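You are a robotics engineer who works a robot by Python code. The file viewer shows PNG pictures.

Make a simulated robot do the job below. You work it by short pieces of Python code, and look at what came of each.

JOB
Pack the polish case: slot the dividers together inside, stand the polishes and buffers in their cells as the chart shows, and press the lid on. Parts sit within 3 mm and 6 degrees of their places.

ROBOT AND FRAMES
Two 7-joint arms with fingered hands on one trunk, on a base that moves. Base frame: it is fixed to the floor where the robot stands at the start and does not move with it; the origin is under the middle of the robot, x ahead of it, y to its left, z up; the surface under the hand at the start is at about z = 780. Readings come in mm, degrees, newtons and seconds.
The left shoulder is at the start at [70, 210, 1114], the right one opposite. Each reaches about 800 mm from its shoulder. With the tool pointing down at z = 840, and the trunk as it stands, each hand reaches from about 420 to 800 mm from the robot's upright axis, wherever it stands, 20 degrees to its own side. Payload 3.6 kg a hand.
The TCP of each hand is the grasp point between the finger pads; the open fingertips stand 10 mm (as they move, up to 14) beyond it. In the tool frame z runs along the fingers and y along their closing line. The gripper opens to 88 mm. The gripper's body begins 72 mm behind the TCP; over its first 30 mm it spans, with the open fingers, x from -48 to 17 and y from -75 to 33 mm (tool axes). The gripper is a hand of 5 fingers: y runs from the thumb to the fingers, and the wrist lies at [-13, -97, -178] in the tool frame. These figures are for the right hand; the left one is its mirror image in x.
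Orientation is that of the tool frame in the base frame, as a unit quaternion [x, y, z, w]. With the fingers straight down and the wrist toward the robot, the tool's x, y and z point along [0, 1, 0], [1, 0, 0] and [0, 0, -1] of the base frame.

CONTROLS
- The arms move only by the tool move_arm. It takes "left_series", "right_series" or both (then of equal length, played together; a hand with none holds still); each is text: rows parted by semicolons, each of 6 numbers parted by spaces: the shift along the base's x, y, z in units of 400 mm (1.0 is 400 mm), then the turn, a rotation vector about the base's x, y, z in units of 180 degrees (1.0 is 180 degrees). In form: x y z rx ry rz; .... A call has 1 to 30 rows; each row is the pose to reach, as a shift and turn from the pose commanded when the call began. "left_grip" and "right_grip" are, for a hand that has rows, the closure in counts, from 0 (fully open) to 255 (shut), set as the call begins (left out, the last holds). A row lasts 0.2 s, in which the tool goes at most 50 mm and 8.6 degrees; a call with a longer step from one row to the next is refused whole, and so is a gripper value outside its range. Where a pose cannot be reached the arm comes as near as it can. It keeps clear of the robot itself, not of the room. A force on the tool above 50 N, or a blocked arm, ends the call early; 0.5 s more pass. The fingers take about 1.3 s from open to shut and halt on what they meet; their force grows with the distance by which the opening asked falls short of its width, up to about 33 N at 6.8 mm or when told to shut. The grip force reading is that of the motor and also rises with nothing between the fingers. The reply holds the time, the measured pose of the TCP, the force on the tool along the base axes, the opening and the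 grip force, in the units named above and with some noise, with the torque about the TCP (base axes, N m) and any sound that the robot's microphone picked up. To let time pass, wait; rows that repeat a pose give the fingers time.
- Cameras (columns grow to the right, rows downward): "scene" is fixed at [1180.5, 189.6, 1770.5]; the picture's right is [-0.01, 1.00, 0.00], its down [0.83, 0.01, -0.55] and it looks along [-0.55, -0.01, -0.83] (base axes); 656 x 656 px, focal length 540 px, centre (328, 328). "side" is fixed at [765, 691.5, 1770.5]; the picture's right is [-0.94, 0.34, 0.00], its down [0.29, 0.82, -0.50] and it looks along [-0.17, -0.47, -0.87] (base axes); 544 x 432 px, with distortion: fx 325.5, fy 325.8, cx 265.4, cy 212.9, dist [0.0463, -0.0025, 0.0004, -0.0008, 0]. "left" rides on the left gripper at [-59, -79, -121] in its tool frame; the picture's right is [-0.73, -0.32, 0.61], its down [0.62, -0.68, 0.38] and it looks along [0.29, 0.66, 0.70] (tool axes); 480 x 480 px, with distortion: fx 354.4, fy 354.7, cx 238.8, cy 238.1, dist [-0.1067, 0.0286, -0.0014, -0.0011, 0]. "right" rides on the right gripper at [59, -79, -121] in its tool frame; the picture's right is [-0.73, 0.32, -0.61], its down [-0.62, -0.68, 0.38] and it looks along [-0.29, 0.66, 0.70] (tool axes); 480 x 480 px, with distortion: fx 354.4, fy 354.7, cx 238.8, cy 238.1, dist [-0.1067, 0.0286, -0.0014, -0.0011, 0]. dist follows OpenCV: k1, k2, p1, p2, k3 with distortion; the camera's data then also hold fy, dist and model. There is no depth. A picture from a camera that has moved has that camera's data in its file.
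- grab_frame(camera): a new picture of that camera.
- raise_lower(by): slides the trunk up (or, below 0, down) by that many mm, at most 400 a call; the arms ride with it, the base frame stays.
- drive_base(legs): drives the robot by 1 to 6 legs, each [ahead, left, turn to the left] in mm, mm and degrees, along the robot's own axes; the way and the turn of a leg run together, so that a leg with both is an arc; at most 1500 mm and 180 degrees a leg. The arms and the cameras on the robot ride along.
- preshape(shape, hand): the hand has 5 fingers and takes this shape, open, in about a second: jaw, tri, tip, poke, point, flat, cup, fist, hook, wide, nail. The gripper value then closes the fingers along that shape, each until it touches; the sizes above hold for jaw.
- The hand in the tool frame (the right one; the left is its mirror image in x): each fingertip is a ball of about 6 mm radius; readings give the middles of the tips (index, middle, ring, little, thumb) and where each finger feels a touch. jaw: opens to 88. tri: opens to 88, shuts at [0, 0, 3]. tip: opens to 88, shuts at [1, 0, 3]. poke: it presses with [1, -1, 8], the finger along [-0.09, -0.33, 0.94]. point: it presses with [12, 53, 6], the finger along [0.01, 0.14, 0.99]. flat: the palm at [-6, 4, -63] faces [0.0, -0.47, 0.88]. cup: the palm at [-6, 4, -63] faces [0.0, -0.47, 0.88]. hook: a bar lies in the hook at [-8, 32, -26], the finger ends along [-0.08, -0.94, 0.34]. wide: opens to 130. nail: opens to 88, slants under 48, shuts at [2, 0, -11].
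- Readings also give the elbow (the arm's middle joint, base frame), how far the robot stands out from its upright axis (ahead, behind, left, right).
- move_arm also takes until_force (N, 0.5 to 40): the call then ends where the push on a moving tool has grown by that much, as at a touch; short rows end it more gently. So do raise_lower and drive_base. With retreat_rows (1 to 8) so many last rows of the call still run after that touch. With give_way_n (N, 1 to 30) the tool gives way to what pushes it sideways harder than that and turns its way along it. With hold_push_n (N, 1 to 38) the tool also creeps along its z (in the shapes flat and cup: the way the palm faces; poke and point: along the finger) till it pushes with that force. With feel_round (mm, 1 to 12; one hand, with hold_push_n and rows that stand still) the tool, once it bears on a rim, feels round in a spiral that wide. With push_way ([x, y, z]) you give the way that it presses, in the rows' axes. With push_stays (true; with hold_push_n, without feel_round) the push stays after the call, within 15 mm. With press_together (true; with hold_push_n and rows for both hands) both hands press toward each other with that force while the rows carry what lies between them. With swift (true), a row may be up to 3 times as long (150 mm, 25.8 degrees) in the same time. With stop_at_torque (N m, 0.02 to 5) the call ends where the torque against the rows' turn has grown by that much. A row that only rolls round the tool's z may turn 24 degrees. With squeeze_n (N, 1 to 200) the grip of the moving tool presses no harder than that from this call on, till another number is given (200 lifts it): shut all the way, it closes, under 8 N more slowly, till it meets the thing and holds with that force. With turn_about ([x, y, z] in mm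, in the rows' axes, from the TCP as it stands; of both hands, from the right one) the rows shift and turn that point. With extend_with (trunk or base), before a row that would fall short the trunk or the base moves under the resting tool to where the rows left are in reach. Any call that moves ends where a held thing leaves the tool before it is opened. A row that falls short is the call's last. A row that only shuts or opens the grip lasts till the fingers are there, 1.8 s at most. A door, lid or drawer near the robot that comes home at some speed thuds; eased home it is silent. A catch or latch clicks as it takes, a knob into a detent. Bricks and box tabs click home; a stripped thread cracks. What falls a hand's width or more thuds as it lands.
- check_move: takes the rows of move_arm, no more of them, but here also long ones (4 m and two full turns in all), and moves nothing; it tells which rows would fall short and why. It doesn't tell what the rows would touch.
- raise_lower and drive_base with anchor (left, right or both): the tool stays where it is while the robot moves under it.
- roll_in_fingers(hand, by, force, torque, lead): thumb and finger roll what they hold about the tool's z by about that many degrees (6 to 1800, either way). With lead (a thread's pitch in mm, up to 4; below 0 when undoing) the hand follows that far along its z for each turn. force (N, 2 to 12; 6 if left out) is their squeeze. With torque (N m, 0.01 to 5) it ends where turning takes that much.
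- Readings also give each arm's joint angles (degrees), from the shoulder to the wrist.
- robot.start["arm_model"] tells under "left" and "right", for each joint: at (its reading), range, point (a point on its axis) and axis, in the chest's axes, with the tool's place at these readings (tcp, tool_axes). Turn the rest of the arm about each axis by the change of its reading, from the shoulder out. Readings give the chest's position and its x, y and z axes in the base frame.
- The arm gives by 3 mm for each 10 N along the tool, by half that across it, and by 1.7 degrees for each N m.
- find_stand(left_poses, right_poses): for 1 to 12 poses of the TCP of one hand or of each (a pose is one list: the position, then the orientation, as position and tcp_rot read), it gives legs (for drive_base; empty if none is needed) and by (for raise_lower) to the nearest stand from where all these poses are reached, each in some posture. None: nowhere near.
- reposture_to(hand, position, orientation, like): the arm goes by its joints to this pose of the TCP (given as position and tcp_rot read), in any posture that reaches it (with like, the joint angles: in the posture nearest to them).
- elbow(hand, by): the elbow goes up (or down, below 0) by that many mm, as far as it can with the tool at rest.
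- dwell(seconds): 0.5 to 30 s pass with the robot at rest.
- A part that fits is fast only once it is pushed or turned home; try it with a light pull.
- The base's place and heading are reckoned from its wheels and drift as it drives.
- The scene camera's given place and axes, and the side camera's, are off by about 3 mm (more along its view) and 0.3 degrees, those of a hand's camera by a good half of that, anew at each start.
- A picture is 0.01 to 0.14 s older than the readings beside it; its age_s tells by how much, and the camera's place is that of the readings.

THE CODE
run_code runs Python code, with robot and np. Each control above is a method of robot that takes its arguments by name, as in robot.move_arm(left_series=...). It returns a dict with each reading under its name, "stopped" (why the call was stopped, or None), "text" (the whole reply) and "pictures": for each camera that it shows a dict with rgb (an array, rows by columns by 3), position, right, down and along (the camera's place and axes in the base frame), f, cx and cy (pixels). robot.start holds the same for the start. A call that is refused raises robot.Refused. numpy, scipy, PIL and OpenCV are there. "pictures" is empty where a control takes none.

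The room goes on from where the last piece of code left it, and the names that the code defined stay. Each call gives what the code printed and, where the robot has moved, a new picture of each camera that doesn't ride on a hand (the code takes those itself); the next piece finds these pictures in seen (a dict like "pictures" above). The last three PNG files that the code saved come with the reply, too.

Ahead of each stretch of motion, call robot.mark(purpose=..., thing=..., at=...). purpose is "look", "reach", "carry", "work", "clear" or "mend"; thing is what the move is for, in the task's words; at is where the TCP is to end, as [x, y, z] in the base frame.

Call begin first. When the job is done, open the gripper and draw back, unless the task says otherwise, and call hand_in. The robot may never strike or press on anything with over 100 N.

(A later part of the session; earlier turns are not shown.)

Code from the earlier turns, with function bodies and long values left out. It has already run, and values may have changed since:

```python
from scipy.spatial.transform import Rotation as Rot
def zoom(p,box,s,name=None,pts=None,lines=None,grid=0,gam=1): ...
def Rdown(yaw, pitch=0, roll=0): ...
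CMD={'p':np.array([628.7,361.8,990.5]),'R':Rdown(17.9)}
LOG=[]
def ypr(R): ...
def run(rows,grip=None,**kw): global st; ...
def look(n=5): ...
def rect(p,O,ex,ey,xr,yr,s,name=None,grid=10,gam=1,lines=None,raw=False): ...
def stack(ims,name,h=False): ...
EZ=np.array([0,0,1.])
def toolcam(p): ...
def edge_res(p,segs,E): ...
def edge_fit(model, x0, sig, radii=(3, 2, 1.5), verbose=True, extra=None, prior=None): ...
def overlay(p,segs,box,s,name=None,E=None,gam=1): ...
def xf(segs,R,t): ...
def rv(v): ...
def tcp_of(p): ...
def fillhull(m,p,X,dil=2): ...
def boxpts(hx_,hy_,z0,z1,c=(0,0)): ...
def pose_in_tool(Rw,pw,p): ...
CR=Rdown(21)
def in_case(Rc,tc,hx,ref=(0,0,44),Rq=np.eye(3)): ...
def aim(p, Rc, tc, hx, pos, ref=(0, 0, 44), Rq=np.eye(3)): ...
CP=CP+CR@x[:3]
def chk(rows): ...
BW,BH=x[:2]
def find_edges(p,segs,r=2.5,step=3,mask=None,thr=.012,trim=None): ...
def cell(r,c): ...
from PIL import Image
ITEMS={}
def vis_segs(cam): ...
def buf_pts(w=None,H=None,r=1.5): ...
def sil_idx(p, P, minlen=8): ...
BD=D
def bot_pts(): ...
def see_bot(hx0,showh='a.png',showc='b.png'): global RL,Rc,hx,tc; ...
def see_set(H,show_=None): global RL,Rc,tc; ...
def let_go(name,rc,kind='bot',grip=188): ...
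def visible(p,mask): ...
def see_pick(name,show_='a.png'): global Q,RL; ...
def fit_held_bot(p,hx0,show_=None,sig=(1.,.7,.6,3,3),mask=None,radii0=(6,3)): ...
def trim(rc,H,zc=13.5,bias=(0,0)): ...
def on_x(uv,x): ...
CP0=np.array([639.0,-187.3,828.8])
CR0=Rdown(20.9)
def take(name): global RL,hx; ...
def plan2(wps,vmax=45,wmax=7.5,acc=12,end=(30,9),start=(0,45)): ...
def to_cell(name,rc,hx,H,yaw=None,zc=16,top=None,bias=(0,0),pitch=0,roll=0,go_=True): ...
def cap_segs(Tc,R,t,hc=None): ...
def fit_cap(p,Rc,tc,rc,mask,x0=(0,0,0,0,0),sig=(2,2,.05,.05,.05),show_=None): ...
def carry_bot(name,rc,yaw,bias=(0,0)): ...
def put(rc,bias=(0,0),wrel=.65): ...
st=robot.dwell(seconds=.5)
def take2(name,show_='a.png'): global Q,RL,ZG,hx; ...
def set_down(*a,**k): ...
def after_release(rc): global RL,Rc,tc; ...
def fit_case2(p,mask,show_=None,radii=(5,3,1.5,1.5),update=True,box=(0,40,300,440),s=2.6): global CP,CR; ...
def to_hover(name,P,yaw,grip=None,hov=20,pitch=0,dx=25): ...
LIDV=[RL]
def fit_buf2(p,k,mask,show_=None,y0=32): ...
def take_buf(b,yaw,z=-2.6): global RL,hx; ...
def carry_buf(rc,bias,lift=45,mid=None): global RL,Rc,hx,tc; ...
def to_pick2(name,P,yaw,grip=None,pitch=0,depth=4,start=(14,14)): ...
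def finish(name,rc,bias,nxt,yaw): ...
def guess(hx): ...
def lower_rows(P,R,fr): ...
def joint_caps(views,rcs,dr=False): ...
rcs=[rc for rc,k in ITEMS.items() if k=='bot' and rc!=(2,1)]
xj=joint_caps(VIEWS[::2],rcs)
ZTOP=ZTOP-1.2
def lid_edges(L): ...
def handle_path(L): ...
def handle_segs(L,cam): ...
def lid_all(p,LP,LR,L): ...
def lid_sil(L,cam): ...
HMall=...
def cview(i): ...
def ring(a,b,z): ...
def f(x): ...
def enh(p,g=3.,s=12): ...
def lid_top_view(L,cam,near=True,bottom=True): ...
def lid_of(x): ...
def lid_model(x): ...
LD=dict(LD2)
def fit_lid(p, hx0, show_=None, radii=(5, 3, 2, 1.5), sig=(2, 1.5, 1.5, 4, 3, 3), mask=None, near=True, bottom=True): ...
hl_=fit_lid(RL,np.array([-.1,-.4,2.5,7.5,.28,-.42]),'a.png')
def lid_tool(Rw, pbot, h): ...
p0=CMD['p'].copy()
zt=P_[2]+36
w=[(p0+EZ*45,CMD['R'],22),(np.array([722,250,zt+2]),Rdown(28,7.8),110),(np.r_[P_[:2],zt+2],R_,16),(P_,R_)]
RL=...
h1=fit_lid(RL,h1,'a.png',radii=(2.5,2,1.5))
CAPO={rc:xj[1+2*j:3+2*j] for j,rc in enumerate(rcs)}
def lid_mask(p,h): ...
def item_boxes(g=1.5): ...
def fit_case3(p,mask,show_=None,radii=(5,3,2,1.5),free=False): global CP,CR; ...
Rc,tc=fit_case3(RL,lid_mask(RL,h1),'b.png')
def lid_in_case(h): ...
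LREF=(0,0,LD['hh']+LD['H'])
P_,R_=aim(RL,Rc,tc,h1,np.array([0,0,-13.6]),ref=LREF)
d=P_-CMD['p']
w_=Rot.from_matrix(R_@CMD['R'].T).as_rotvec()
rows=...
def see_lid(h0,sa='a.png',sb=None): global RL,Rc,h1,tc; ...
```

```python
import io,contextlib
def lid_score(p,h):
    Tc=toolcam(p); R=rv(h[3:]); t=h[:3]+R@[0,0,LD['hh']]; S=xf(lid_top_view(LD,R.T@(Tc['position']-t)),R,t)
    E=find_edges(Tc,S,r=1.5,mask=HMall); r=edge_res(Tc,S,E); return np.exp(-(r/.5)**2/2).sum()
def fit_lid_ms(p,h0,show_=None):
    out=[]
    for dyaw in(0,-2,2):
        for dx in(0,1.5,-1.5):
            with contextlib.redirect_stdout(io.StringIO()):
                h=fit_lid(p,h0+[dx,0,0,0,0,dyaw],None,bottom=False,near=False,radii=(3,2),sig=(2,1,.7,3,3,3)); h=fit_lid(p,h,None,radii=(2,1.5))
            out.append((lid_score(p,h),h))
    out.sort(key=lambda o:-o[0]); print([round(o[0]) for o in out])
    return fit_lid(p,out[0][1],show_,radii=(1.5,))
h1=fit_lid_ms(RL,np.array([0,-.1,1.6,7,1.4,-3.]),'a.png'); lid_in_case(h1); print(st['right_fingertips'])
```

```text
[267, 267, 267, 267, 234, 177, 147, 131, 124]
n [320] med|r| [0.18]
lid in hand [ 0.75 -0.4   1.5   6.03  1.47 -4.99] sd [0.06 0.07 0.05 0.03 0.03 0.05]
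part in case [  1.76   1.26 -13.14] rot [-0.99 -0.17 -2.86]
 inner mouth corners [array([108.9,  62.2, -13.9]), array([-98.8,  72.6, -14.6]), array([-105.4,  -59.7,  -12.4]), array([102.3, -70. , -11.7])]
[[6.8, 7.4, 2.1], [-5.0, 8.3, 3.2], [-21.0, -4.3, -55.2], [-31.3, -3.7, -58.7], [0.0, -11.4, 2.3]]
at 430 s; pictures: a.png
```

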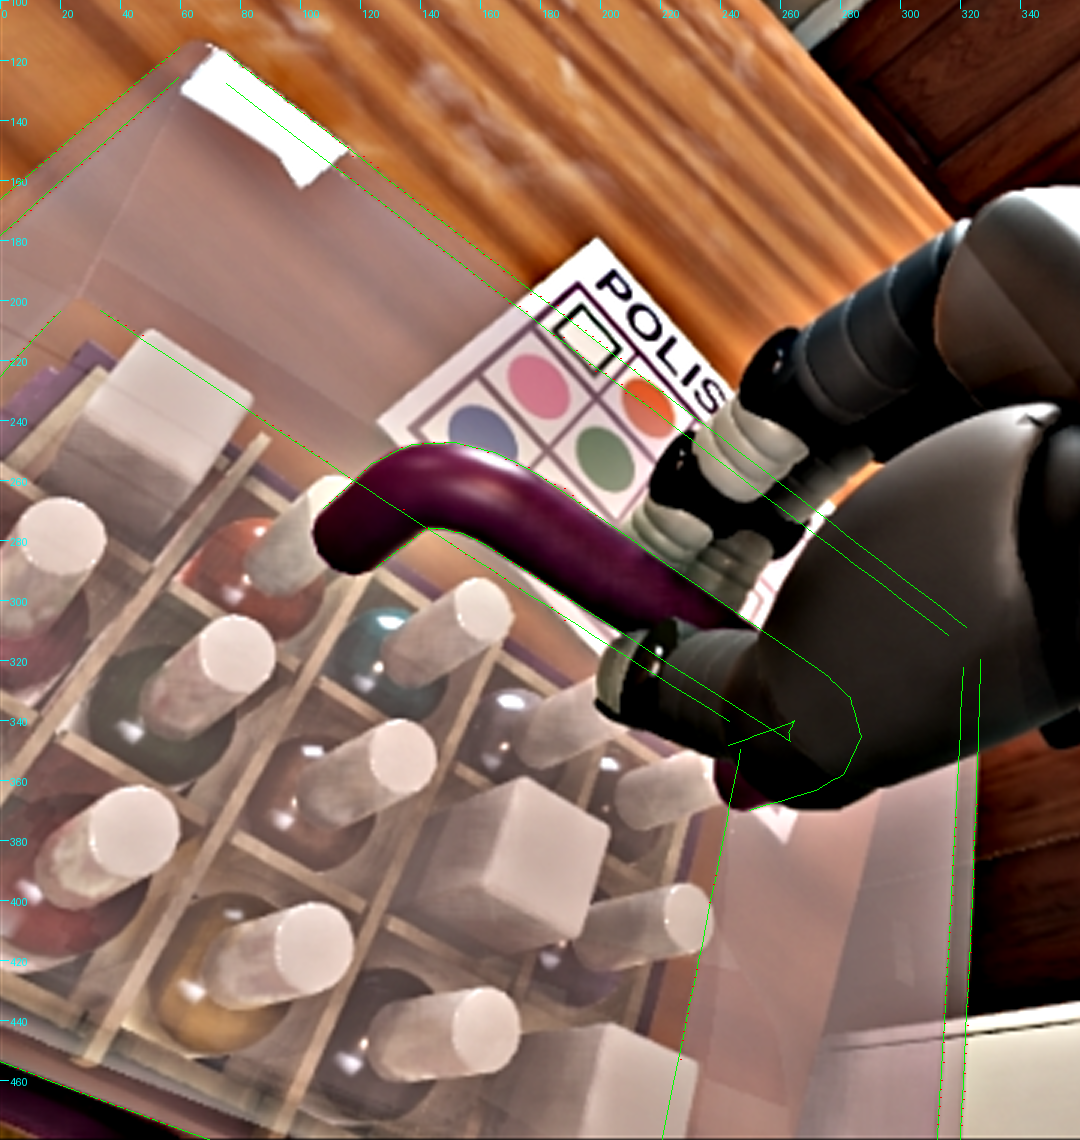

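```python
def lid_move(z,fr=((.2,.2),(.55,.55),(.85,.85),(1,1),(1,1)),k=1.,bias=(0,0),**kw):
    P_,R_=aim(RL,Rc,tc,h1,np.array([bias[0],bias[1],z]),ref=LREF); print(P_-CMD['p'],ypr(R_))
    d=P_-CMD['p']; w_=Rot.from_matrix(R_@CMD['R'].T).as_rotvec()
    run([(CMD['p']+np.r_[d[:2]*a*k,d[2]*b],Rot.from_rotvec(w_*a*k).as_matrix()@CMD['R']) for a,b in fr],**kw)
def see_lid(h0,sa='a.png',sb=None):
    global RL,h1,Rc,tc
    RL=look(8); h1=fit_lid_ms(RL,h0,sa); Rc,tc=fit_case3(RL,lid_mask(RL,h1),sb); print(st['right_fingertips']); return lid_in_case(h1)
lid_move(-13.,fr=((.2,.2),(.55,.55),(.85,.85),(1,1))); see_lid(h1);
```

```text
[ 1.37 -1.68 -0.13] [15.79  5.99 -1.25]
t 431.3 stop None | pos [640.7, -189.6, 955.7] cmd [ 638.94 -189.52  955.23] ypr [15.94  5.78 -1.38] cmd [15.79  5.99 -1.25] 
   F [0.2, -0.2, -4.2] M [0.02, 0.0, 0.01] w 5.2 gf 22.1 q [83.4, 112.1, -85.1, 113.7, 86.7, -45.2, 5.5]
    {'right_touch': [[7.8, 4.1, 2.1], [-8.5, 5.4, 2.0], None, None, [-0.4, -6.4, 1.5]], "right joints allow a turn about the tool's z of": [60.0, -70.0]}
[76, 76, 75, 72, 71, 70, 65, 64, 60]
n [137] med|r| [0.47]
lid in hand [ 0.77  0.58  2.17  6.17  1.35 -2.21] sd [0.13 0.11 0.1  0.05 0.07 0.11]
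n [435] med|r| [0.18]
case d [-1.76  0.73  0.5   0.09 -0.05  0.03] sd [0.04 0.04 0.14 0.07 0.07 0.03] world [ 640.82 -188.74  828.52] [20.87 -0.09 -0.05]
[[8.5, 7.7, 3.0], [-7.4, 8.7, 3.1], [-21.0, -4.3, -55.2], [-31.3, -3.7, -58.7], [0.0, -11.4, 2.3]]
part in case [ -0.35   0.05 -12.39] rot [0.4  0.01 2.67]
 inner mouth corners [array([100.5,  71. , -11.9]), array([-107.3,   61.3,  -11.9]), array([-101.2,  -70.9,  -12.9]), array([106.6, -61.2, -12.8])]
at 431 s; pictures: scene, side, a.png
```

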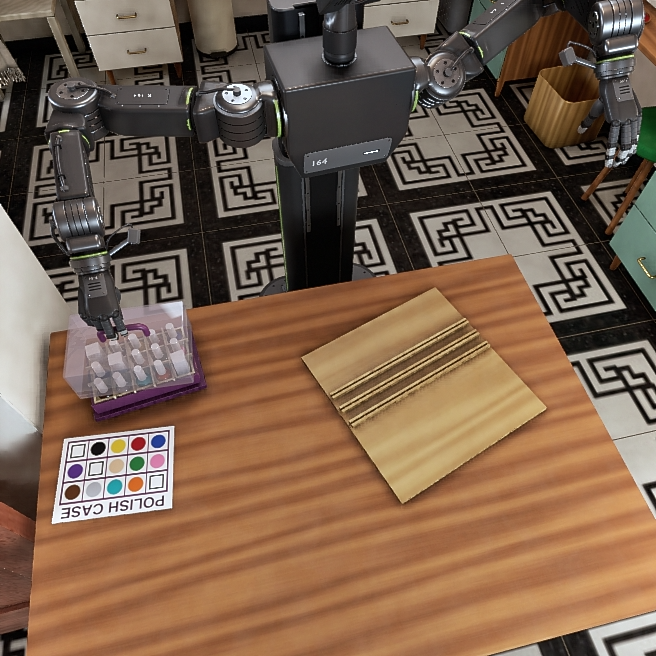

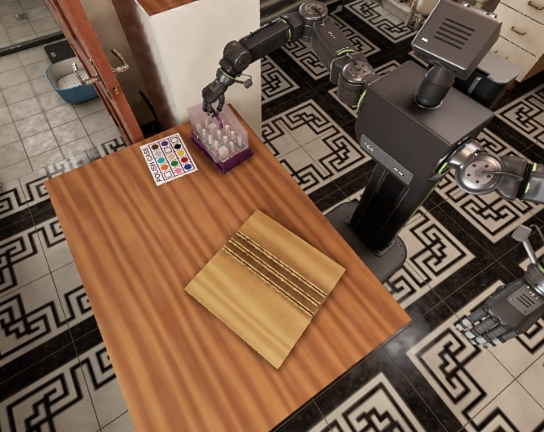

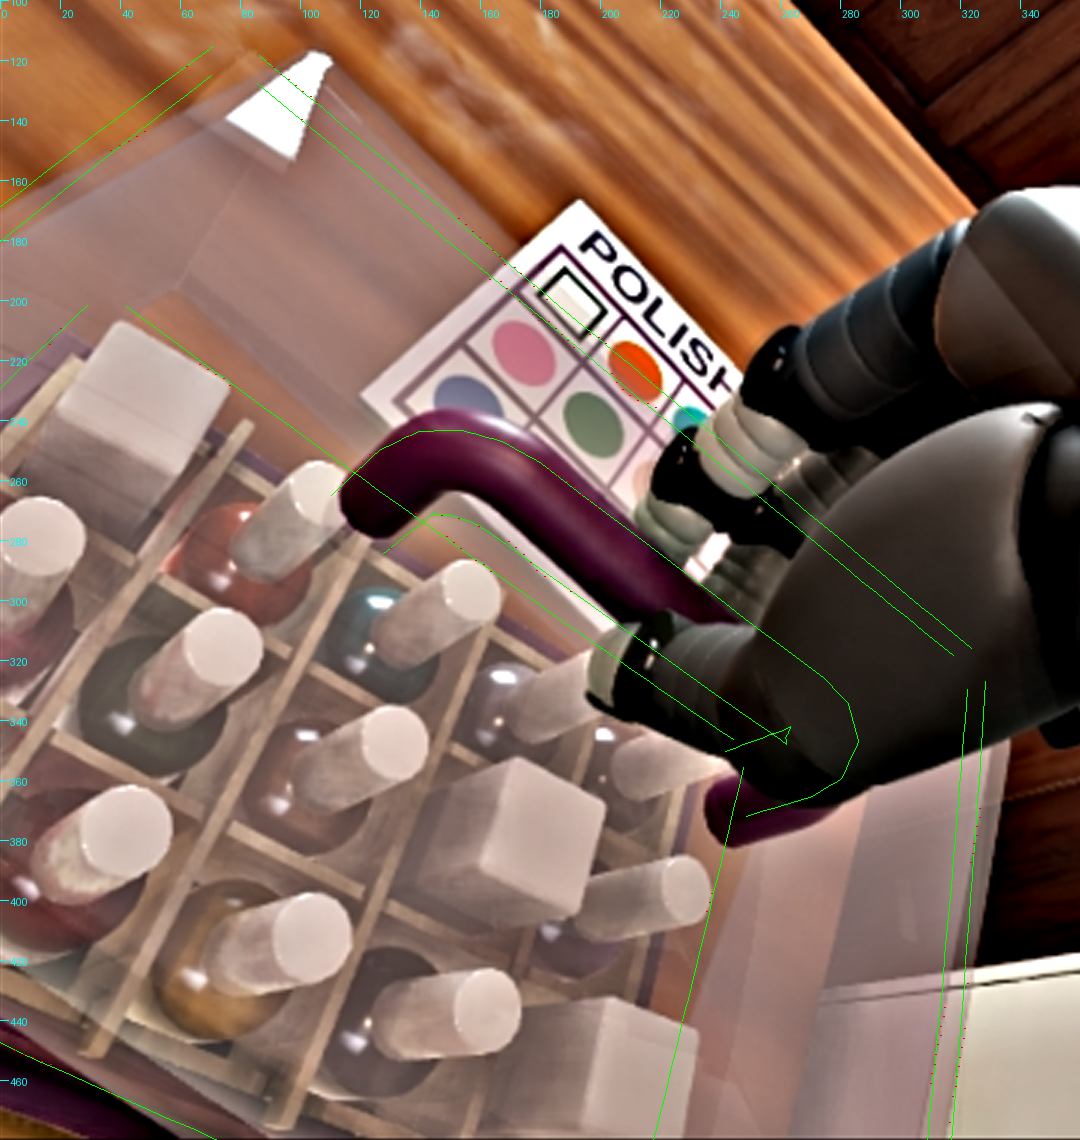

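```python
def fit_lid_ms(p,h0,show_=None,yaws=(0,-2,2),dxs=(0,1.5,-1.5)):
    out=[]
    for dyaw in yaws:
        for dx in dxs:
            with contextlib.redirect_stdout(io.StringIO()):
                h=fit_lid(p,h0+[dx,0,0,0,0,dyaw],None,bottom=False,near=False,radii=(4,2.5),sig=(2,1,.7,3,3,3)); h=fit_lid(p,h,None,radii=(2,1.5))
            out.append((lid_score(p,h),h))
            if out[-1][0]>235: break
        if out[-1][0]>235: break
    out.sort(key=lambda o:-o[0]); print([round(o[0]) for o in out])
    return fit_lid(p,out[0][1],show_,radii=(1.5,))
h1=fit_lid_ms(RL,np.array([.5,0,1.6,7,1.4,5.]),'a.png',yaws=(0,2,-2,4)); lid_in_case(h1)
def check_bufs(show_=None):
    Tc=toolcam(enh(RL,2)); P=buf_pts(); S=[]; mk=lid_mask(RL,h1)
    for rc in[(0,0),(1,1),(2,4)]:
        pose=lambda x:(P@rv([0,0,x[2]]).T+np.r_[cell(*rc)+x[:2],32.5-BH])@Rc.T+tc
        Q0=pose(np.zeros(3)); I=[(a,b) for a,b in sil_idx(Tc,Q0) if P[a][2]<3 and P[b][2]<3]
        def m(x): Qq=pose(x); return [(Tc,[(Qq[a],Qq[b]) for a,b in I],mk)]
        x,sd,Es=edge_fit(m,np.zeros(3),[3,3,4],(5,3,1.5),verbose=False); print(rc,x,len(Es[0])); Qq=pose(x); S+=[(Qq[a],Qq[b]) for a,b in sil_idx(Tc,Qq)]
    if show_: overlay(Tc,S,(0,190,290,480),3.5,show_)
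check_bufs('b.png')
```

```text
[293]
n [350] med|r| [0.19]
lid in hand [ 1.01 -0.22  1.15  6.26  0.37  5.7 ] sd [0.06 0.06 0.04 0.03 0.03 0.05]
part in case [ -1.09  -0.99 -13.32] rot [ 0.43 -0.57 10.61]
 inner mouth corners [array([ 88.9,  83.2, -11.8]), array([-115.5,   44.9,  -14. ]), array([-91.1, -85.2, -14.9]), array([113.3, -46.9, -12.6])]
(0, 0) [-0.64  0.79 -2.17] 18
(1, 1) [-0.05 -0.48 -1.05] 9
(2, 4) [ 1.12 -0.66 -4.99] 31
at 431 s; pictures: a.png, b.png
```

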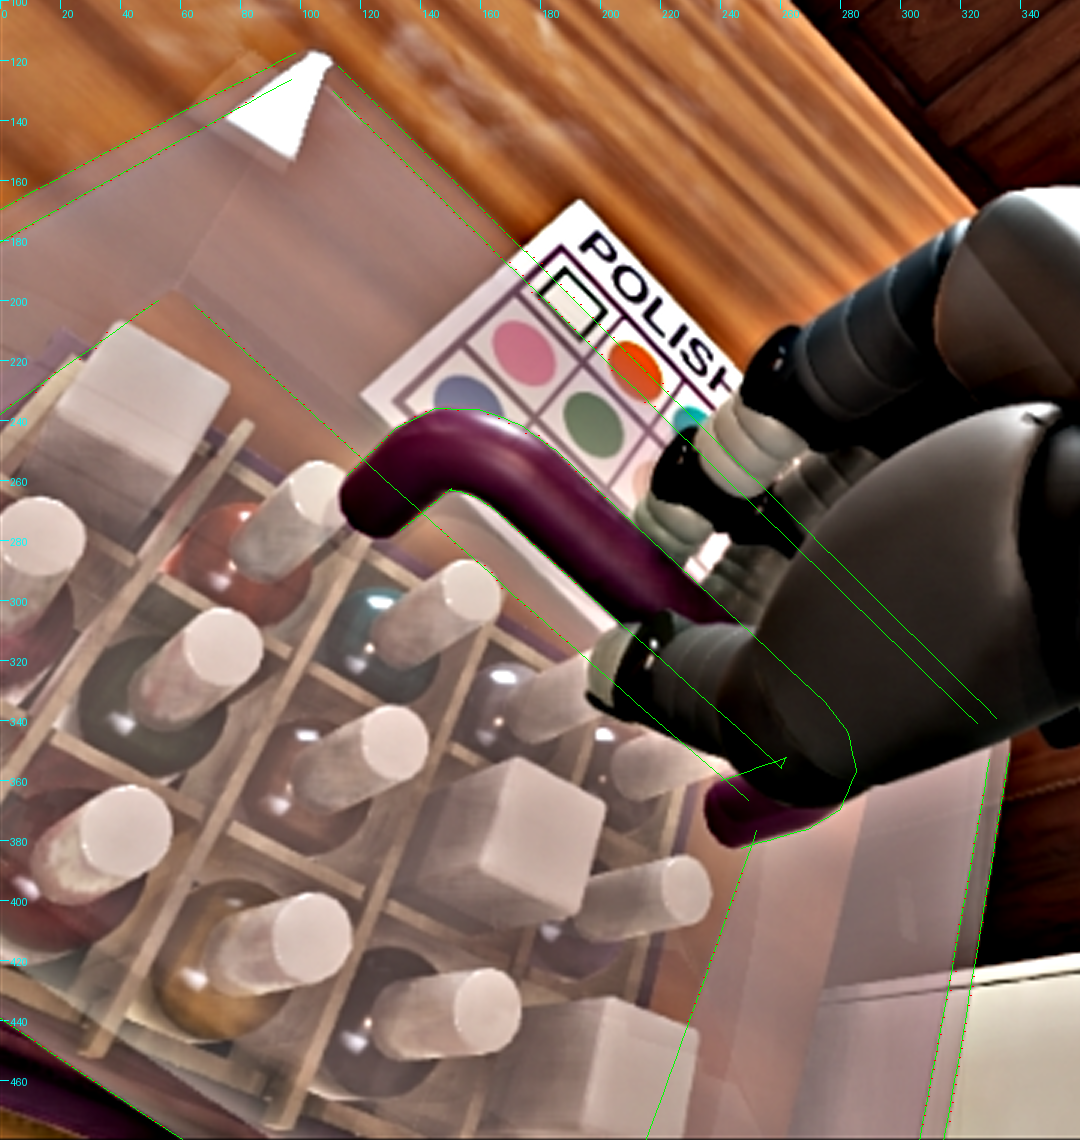

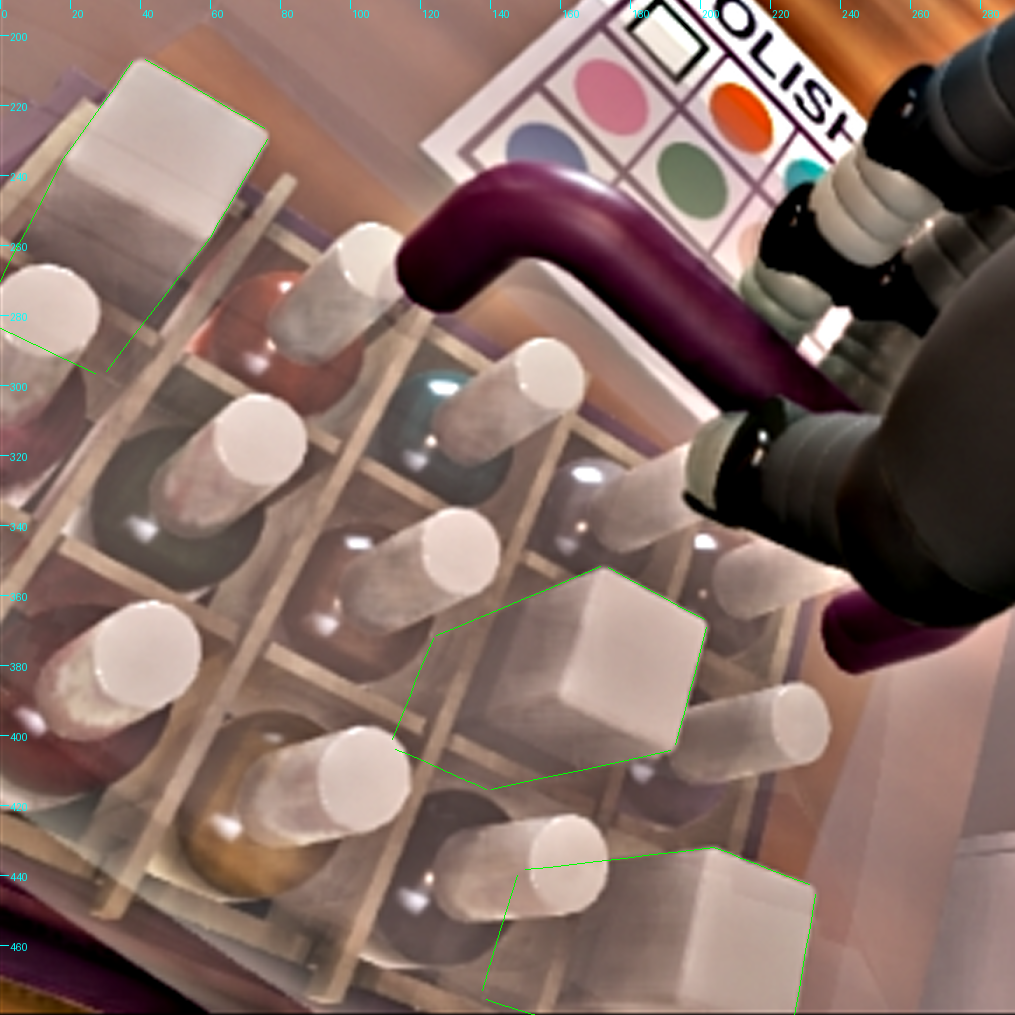

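```python
fr=[]
for i in range(4):
    g=robot.grab_frame(camera='right'); p=g['pictures']['right']; fr.append(p)
    print(g.get('clock'),p['age_s'],g.get('right_fingertips'),g.get('right_touch'),g.get('right_ft_force'),g.get('right_torque'))
print(g['text'][:600])
print([float(np.abs(p['rgb'].astype(float)-fr[0]['rgb']).mean()) for p in fr])
stack([zoom(p,(0,100,240,300),2.2) for p in (fr[0],fr[-1])],'a.png',h=True)
print(LOG[-1][2].get('text'))
```

```text
None 0.029 None None None None
None 0.029 None None None None
None 0.029 None None None None
None 0.029 None None None None
taken
[0.0, 1.2327488425925925, 0.8551446759259259, 8.972008101851852]
clock: 431.3
left_position: [332.1, 683.9, 1128.4]
left_tcp_rot: [0.589, 0.808, -0.001, -0.001]
left_ft_force: [0.4, -0.1, -0.5]
left_torque: [-0.01, -0.02, 0.01]
left_gripper_width: 87.6
left_grasp_force: 0.1
left_shape: jaw
left_fingertips: [[-5.0, 48.9, 1.8], [9.0, 50.1, 2.7], [22.8, 50.4, -0.2], [36.7, 48.0, -16.0], [-0.2, -50.2, 1.3]]
left_joint angles: [45.5, 119.3, -22.0, 122.2, 110.0, -65.5, 19.9]
left_elbow: [-49.7, 644.2, 1239.5]
right_position: [640.7, -189.6, 955.7]
right_tcp_rot: [0.602, 0.797, 0.033, 0.04]
right_ft_force: [0.2, -0.2, -4.2]
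right_torque: [0.02, 0.0, 0.01]
right_gripper_width: 5.2
right_grasp_force: 22.1
right_shape: tri
right_fingertips: [[8.5, 7.7, 3.0], [-7.4, 8.7, 3.1], [-21.0, -4.3, -55.2], [-31.3, -3.7, -58.7], [0.0, -11.4, 2.3]]
right_touch: [[7.8, 4.1, 2.1], [-8.5, 5.4, 2.0], -, -, [-0.4, -6.4, 1.5]]
right_joint angles: [83.4, 112.1, -85.1, 113.7, 86.7, -45.2, 5.5]
right_elbow: [248.9, -298.9, 1134.2]
right joints allow a turn about the tool's z of: [60.0, -70.0]
trunk travel left (down, up): [-658.0, 282.0]
robot x, y, heading: [110.7, 185.5, 17.8]
stands out: [430.0, 267.0, 556.0, 581.0]
chest position: [109.9, 186.5, 1120.9]
chest axes: [[0.9516, 0.3073, -0.0009], [-0.3073, 0.9516, 0.0006], [0.001, -0.0003, 1.0]]
at 431 s; pictures: a.png
```

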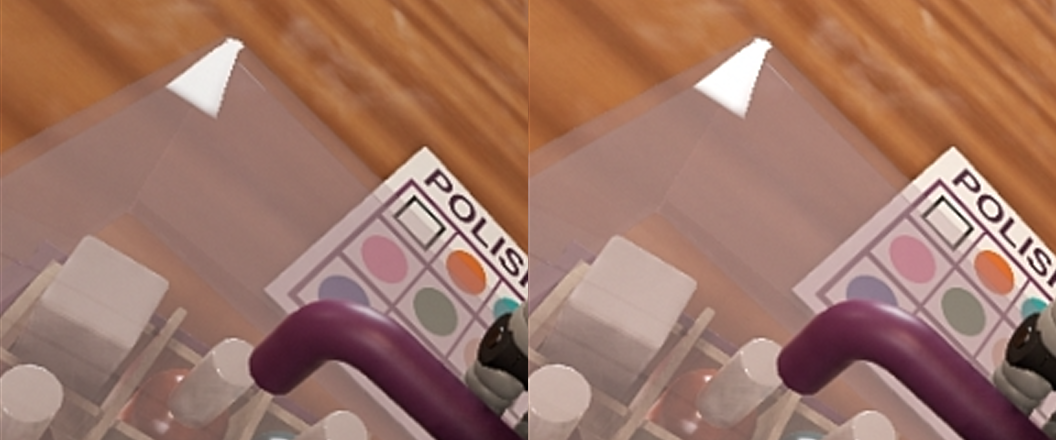

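```python
def frames(n=6):
    out=[]
    for i in range(n):
        p=dict(robot.grab_frame(camera='right')['pictures']['right']); p['cam']='right'; p['cmd']=(CMD['p'].copy(),CMD['R'].copy()); out.append(p)
    return out
def avg(ps):
    p=dict(ps[-1]); p['rgb']=np.clip(np.mean([q['rgb'].astype(float) for q in ps],0)+.5,0,255).astype(np.uint8); return p
hrest=np.array([.5,-.2,1.3,6.4,1.0,-.2])
P_,R_=aim(RL,Rc,tc,hrest,np.array([0,0,-14.5]),ref=LREF); print(P_-CMD['p'],ypr(R_))
d=P_-CMD['p']; w_=Rot.from_matrix(R_@CMD['R'].T).as_rotvec()
robot.mark(purpose="mend",thing="lid",at=list(P_))
run([(CMD['p']+d*a,Rot.from_rotvec(w_*a).as_matrix()@CMD['R']) for a in(.12,.38,.66,.88,1,1,1)],squeeze_n=8)
FR=frames(8); print(st['right_fingertips'])
stack([stack([zoom(p,(0,100,200,300),2.4) for p in FR[:2]],'t.png',h=True) or Image.open('t.png').copy(),stack([zoom(p,(0,100,200,300),2.4) for p in (FR[2],FR[-1])],'t.png',h=True) or Image.open('t.png').copy()],'a.png')
```

```text
[-0.12  0.55  1.32] [20.45  6.58 -0.98]
t 433.1 stop None | pos [639.4, -189.6, 956.6] cmd [ 638.82 -188.96  956.55] ypr [20.29  6.41 -0.98] cmd [20.45  6.58 -0.98] 
   F [-0.3, 0.3, -1.9] M [-0.03, -0.01, -0.01] w 7.5 gf 7.9 q [84.2, 112.0, -85.7, 111.9, 92.9, -44.8, -3.3]
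    {'right_mean force': [0.38, -0.02, -2.18], 'right_touch': [[7.4, 4.8, 1.8], [-7.0, 4.1, 3.2], None, None, [0.7, -7.6, 1.2]], "right joints allow a turn about the tool's z of": [60.0, -60.0]}
[[6.6, 9.0, 3.2], [-7.3, 8.0, 2.1], [-21.0, -4.3, -55.2], [-31.3, -3.7, -58.7], [1.1, -10.3, 3.3]]
at 433 s; pictures: scene, side, t.png, a.png
```

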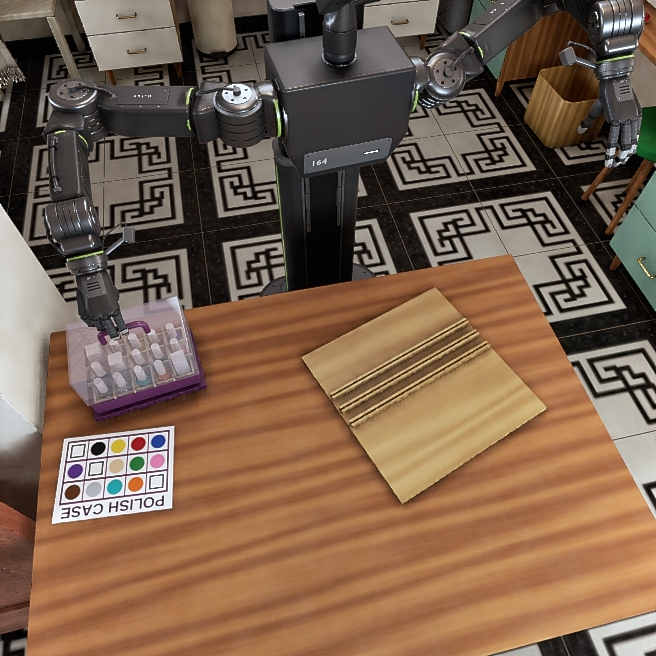

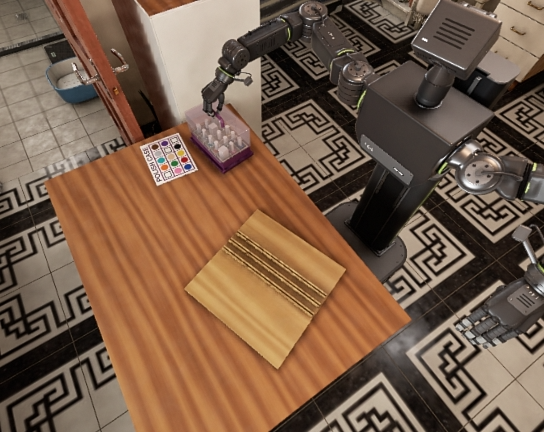

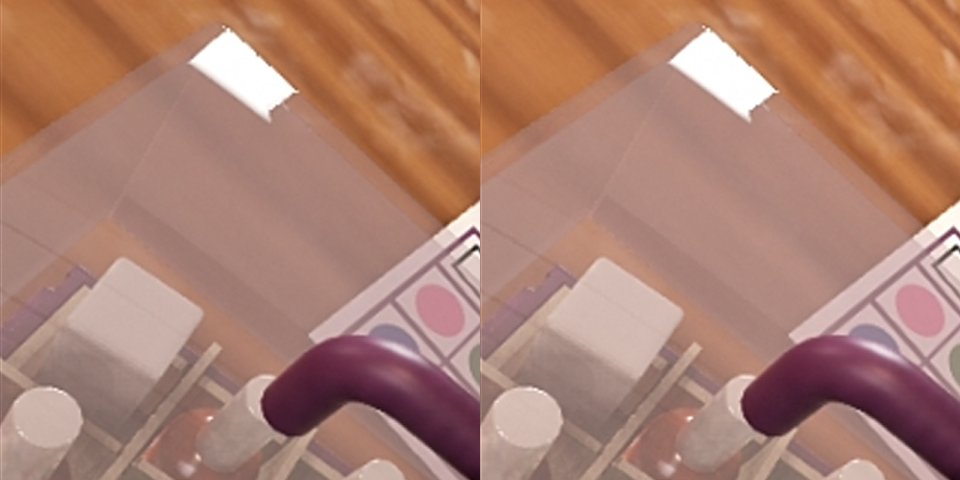

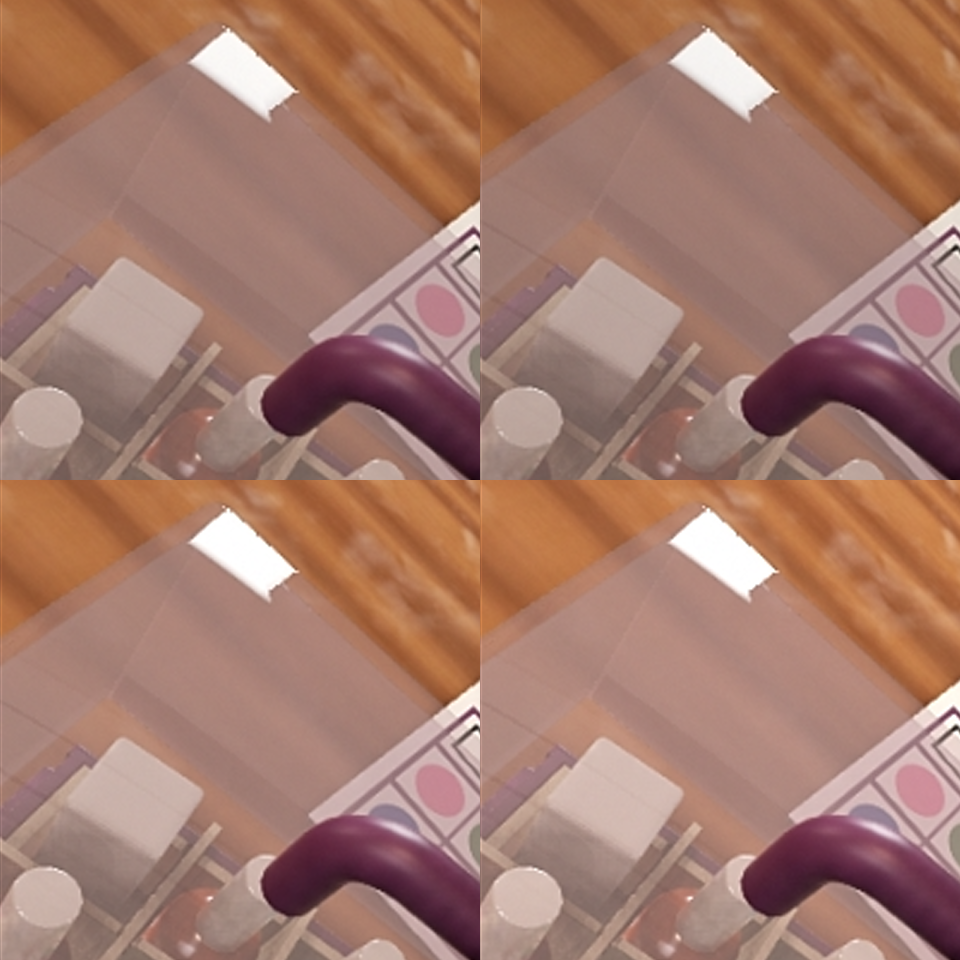

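```python
RL=avg(FR); LIDV.append(RL); h1=fit_lid_ms(RL,hrest+[0,0,0,0,0,1.5],'a.png'); Rc,tc=fit_case3(RL,lid_mask(RL,h1)); lid_in_case(h1)
def check_bufs(show_=None):
    Tc=toolcam(enh(RL,2.5)); P=buf_pts(); S=[]; mk=lid_mask(RL,h1); cam=Rc.T@(Tc['position']-tc); hw=BW/2
    for rc in[(0,0),(1,1),(2,4)]:
        pose=lambda x:(P@rv([0,0,x[2]]).T+np.r_[cell(*rc)+x[:2],32.5-BH+x[3]])@Rc.T+tc
        Q0=pose(np.zeros(4)); I=[(a,b) for a,b in sil_idx(Tc,Q0) if min(P[a][2],P[b][2])<3]
        def m(x):
            Qq=pose(x); L=[]
            for a,b in I:
                if P[a][2]>P[b][2]: a,b=b,a
                L.append((Qq[a],Qq[a]+(Qq[b]-Qq[a])*(1 if P[b][2]<3 else .3)))
            return [(Tc,L,mk)]
        x,sd,Es=edge_fit(m,np.zeros(4),[3,3,4,.3],(5,3,1.5),verbose=False); print(rc,x,sd,len(Es[0])); S+=m(x)[0][1]
    if show_: overlay(Tc,S,(0,190,290,480),3.5,show_)
check_bufs('b.png')
im=rect(toolcam(enh(RL,2)),tc+Rc@[0,0,-39.7],Rc[:,0],Rc[:,1],(-110,110),(-70,70),5,grid=10,lines=[[tuple(cell(*rc)+np.array(v)*BW/2) for v in((1,1),(-1,1),(-1,-1),(1,-1),(1,1))] for rc in[(0,0),(1,1),(2,4)]]); im.save('c.png')
```

```text
[289]
n [340] med|r| [0.18]
lid in hand [ 1.23 -0.29  1.48  5.05  1.84  1.08] sd [0.06 0.06 0.04 0.03 0.03 0.05]
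n [411] med|r| [0.19]
case d [ 0.63 -0.95  0.32  0.08 -0.22  0.13] sd [0.03 0.05 0.13 0.06 0.06 0.03] world [ 639.71 -188.49  828.2 ] [20.77 -0.08 -0.22]
part in case [  1.82   2.85 -13.55] rot [-1.34  1.12  1.4 ]
 inner mouth corners [array([104.1,  71.5, -17.1]), array([-103.8,   66.5,  -13. ]), array([-100.5,  -65.8,  -10. ]), array([107.4, -60.8, -14.1])]
(0, 0) [-0.55  0.86 -2.7   0.  ] [0.26 0.14 0.76 0.3 ] 20
(1, 1) [-0.14 -0.63 -1.05  0.03] [0.19 0.19 0.88 0.29] 24
(2, 4) [ 0.68 -0.96 -4.44 -0.03] [0.09 0.24 0.55 0.3 ] 26
at 433 s; pictures: a.png, b.png, c.png
```

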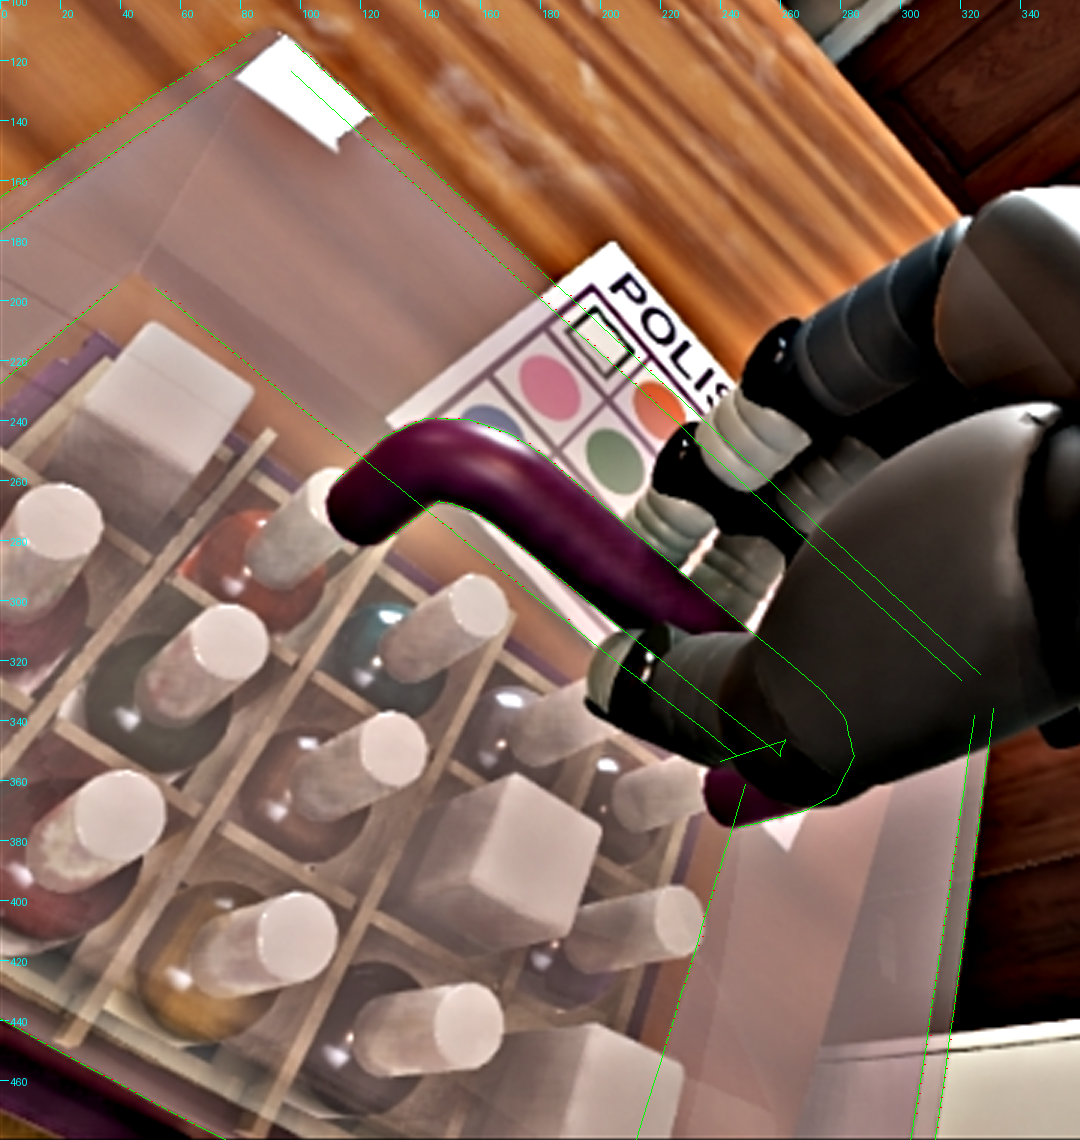

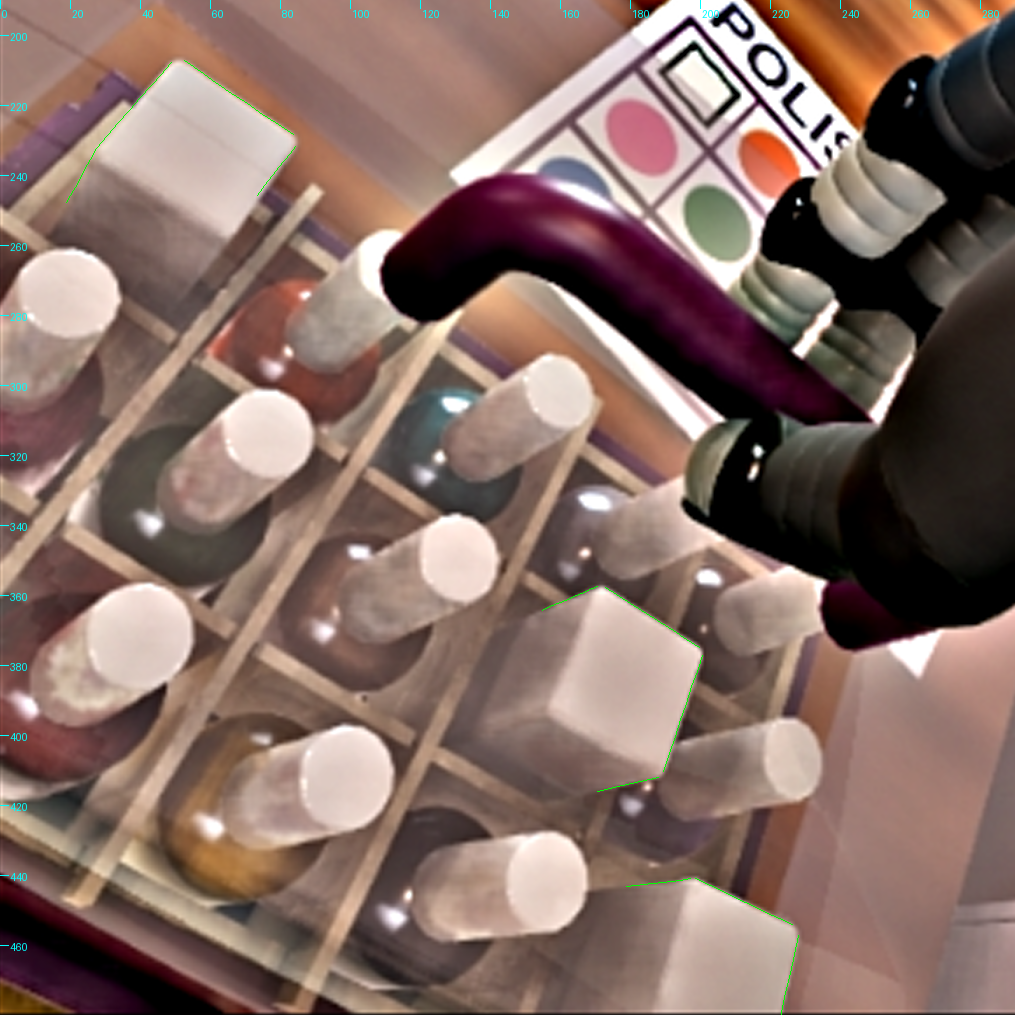

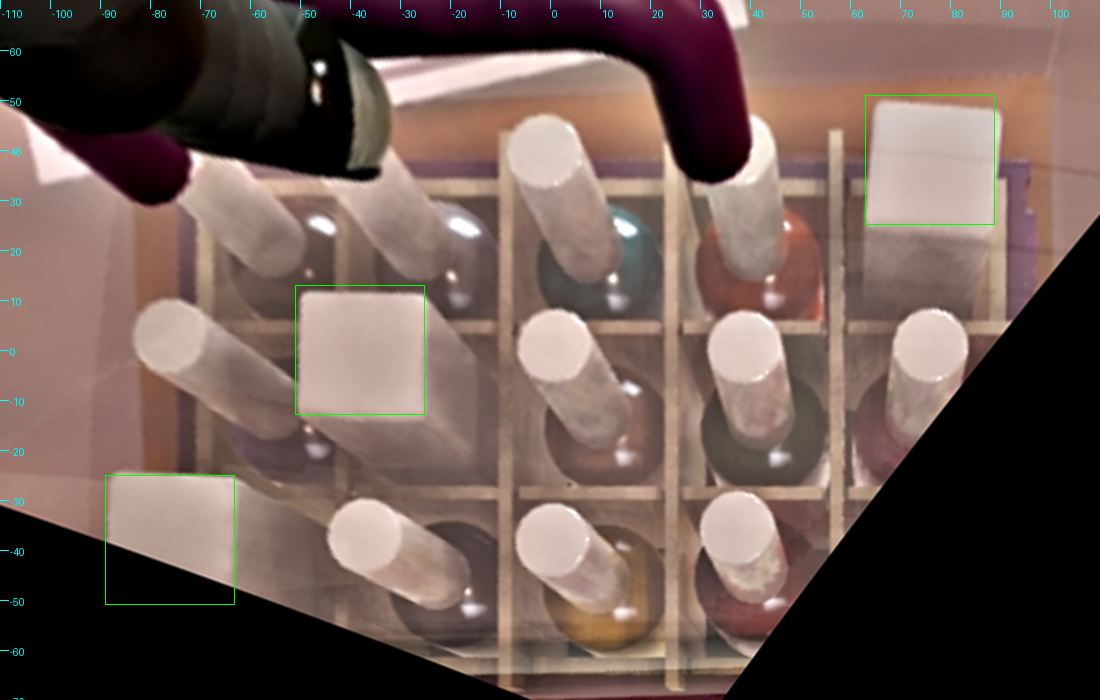

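```python
robot.mark(purpose="carry",thing="lid",at=list(CMD['p']-EZ*50))
hprev=h1.copy()
lid_move(-13.3,fr=((.15,.15),(.45,.45),(.78,.78),(1,1),(1,1)),k=.9)
def see_lid(h0,sa='a.png',sb=None):
    global RL,h1,Rc,tc,FR
    FR=frames(7); RL=avg(FR[1:]); LIDV.append(RL); h1=fit_lid_ms(RL,h0,sa); Rc,tc=fit_case3(RL,lid_mask(RL,h1),sb); print(st['right_fingertips'])
    with contextlib.redirect_stdout(io.StringIO()): hf=fit_lid(FR[0],h1,None,radii=(4,2))
    print('first frame diff',hf-h1)
    return lid_in_case(h1)
see_lid(h1); print('change in hand',h1-hprev)
```

```text
[-0.25  0.3  -0.18] [21.96  5.23 -2.09]
t 434.5 stop None | pos [639.6, -188.7, 956.5] cmd [ 638.59 -188.69  956.36] ypr [21.88  5.26 -1.84] cmd [21.81  5.37 -1.98] 
   F [1.0, 1.3, -2.5] M [-0.02, -0.03, -0.01] w 7.9 gf 7.7 q [84.0, 111.5, -85.0, 111.7, 93.2, -46.3, -4.8]
    {'right_touch': [[7.3, 4.2, 1.1], [-7.1, 3.4, 3.3], None, None, [0.6, -8.2, 1.6]], "right joints allow a turn about the tool's z of": [60.0, -60.0]}
[276]
n [333] med|r| [0.2]
lid in hand [ 1.18 -0.41  1.49  5.43  2.28  0.31] sd [0.06 0.06 0.04 0.03 0.03 0.05]
n [442] med|r| [0.18]
case d [ 1.06 -0.11 -2.14  0.09 -0.22  0.12] sd [0.03 0.05 0.13 0.06 0.06 0.03] world [ 639.23 -187.54  830.35] [20.78 -0.09 -0.22]
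[[6.6, 7.5, 2.8], [-7.3, 8.0, 2.1], [-21.0, -4.3, -55.2], [-31.3, -3.7, -58.7], [0.7, -12.5, 2.1]]
first frame diff [ 0.   -0.   -0.01 -0.    0.    0.  ]
part in case [  1.97  -0.69 -13.94] rot [ 0.08  0.72 -0.78]
 inner mouth corners [array([106.9,  64.1, -15.2]), array([-101.1,   66.9,  -12.5]), array([-102.9,  -65.5,  -12.7]), array([105. , -68.3, -15.3])]
change in hand [-0.05 -0.13  0.01  0.37  0.44 -0.77]
at 435 s; pictures: scene, side, a.png
```

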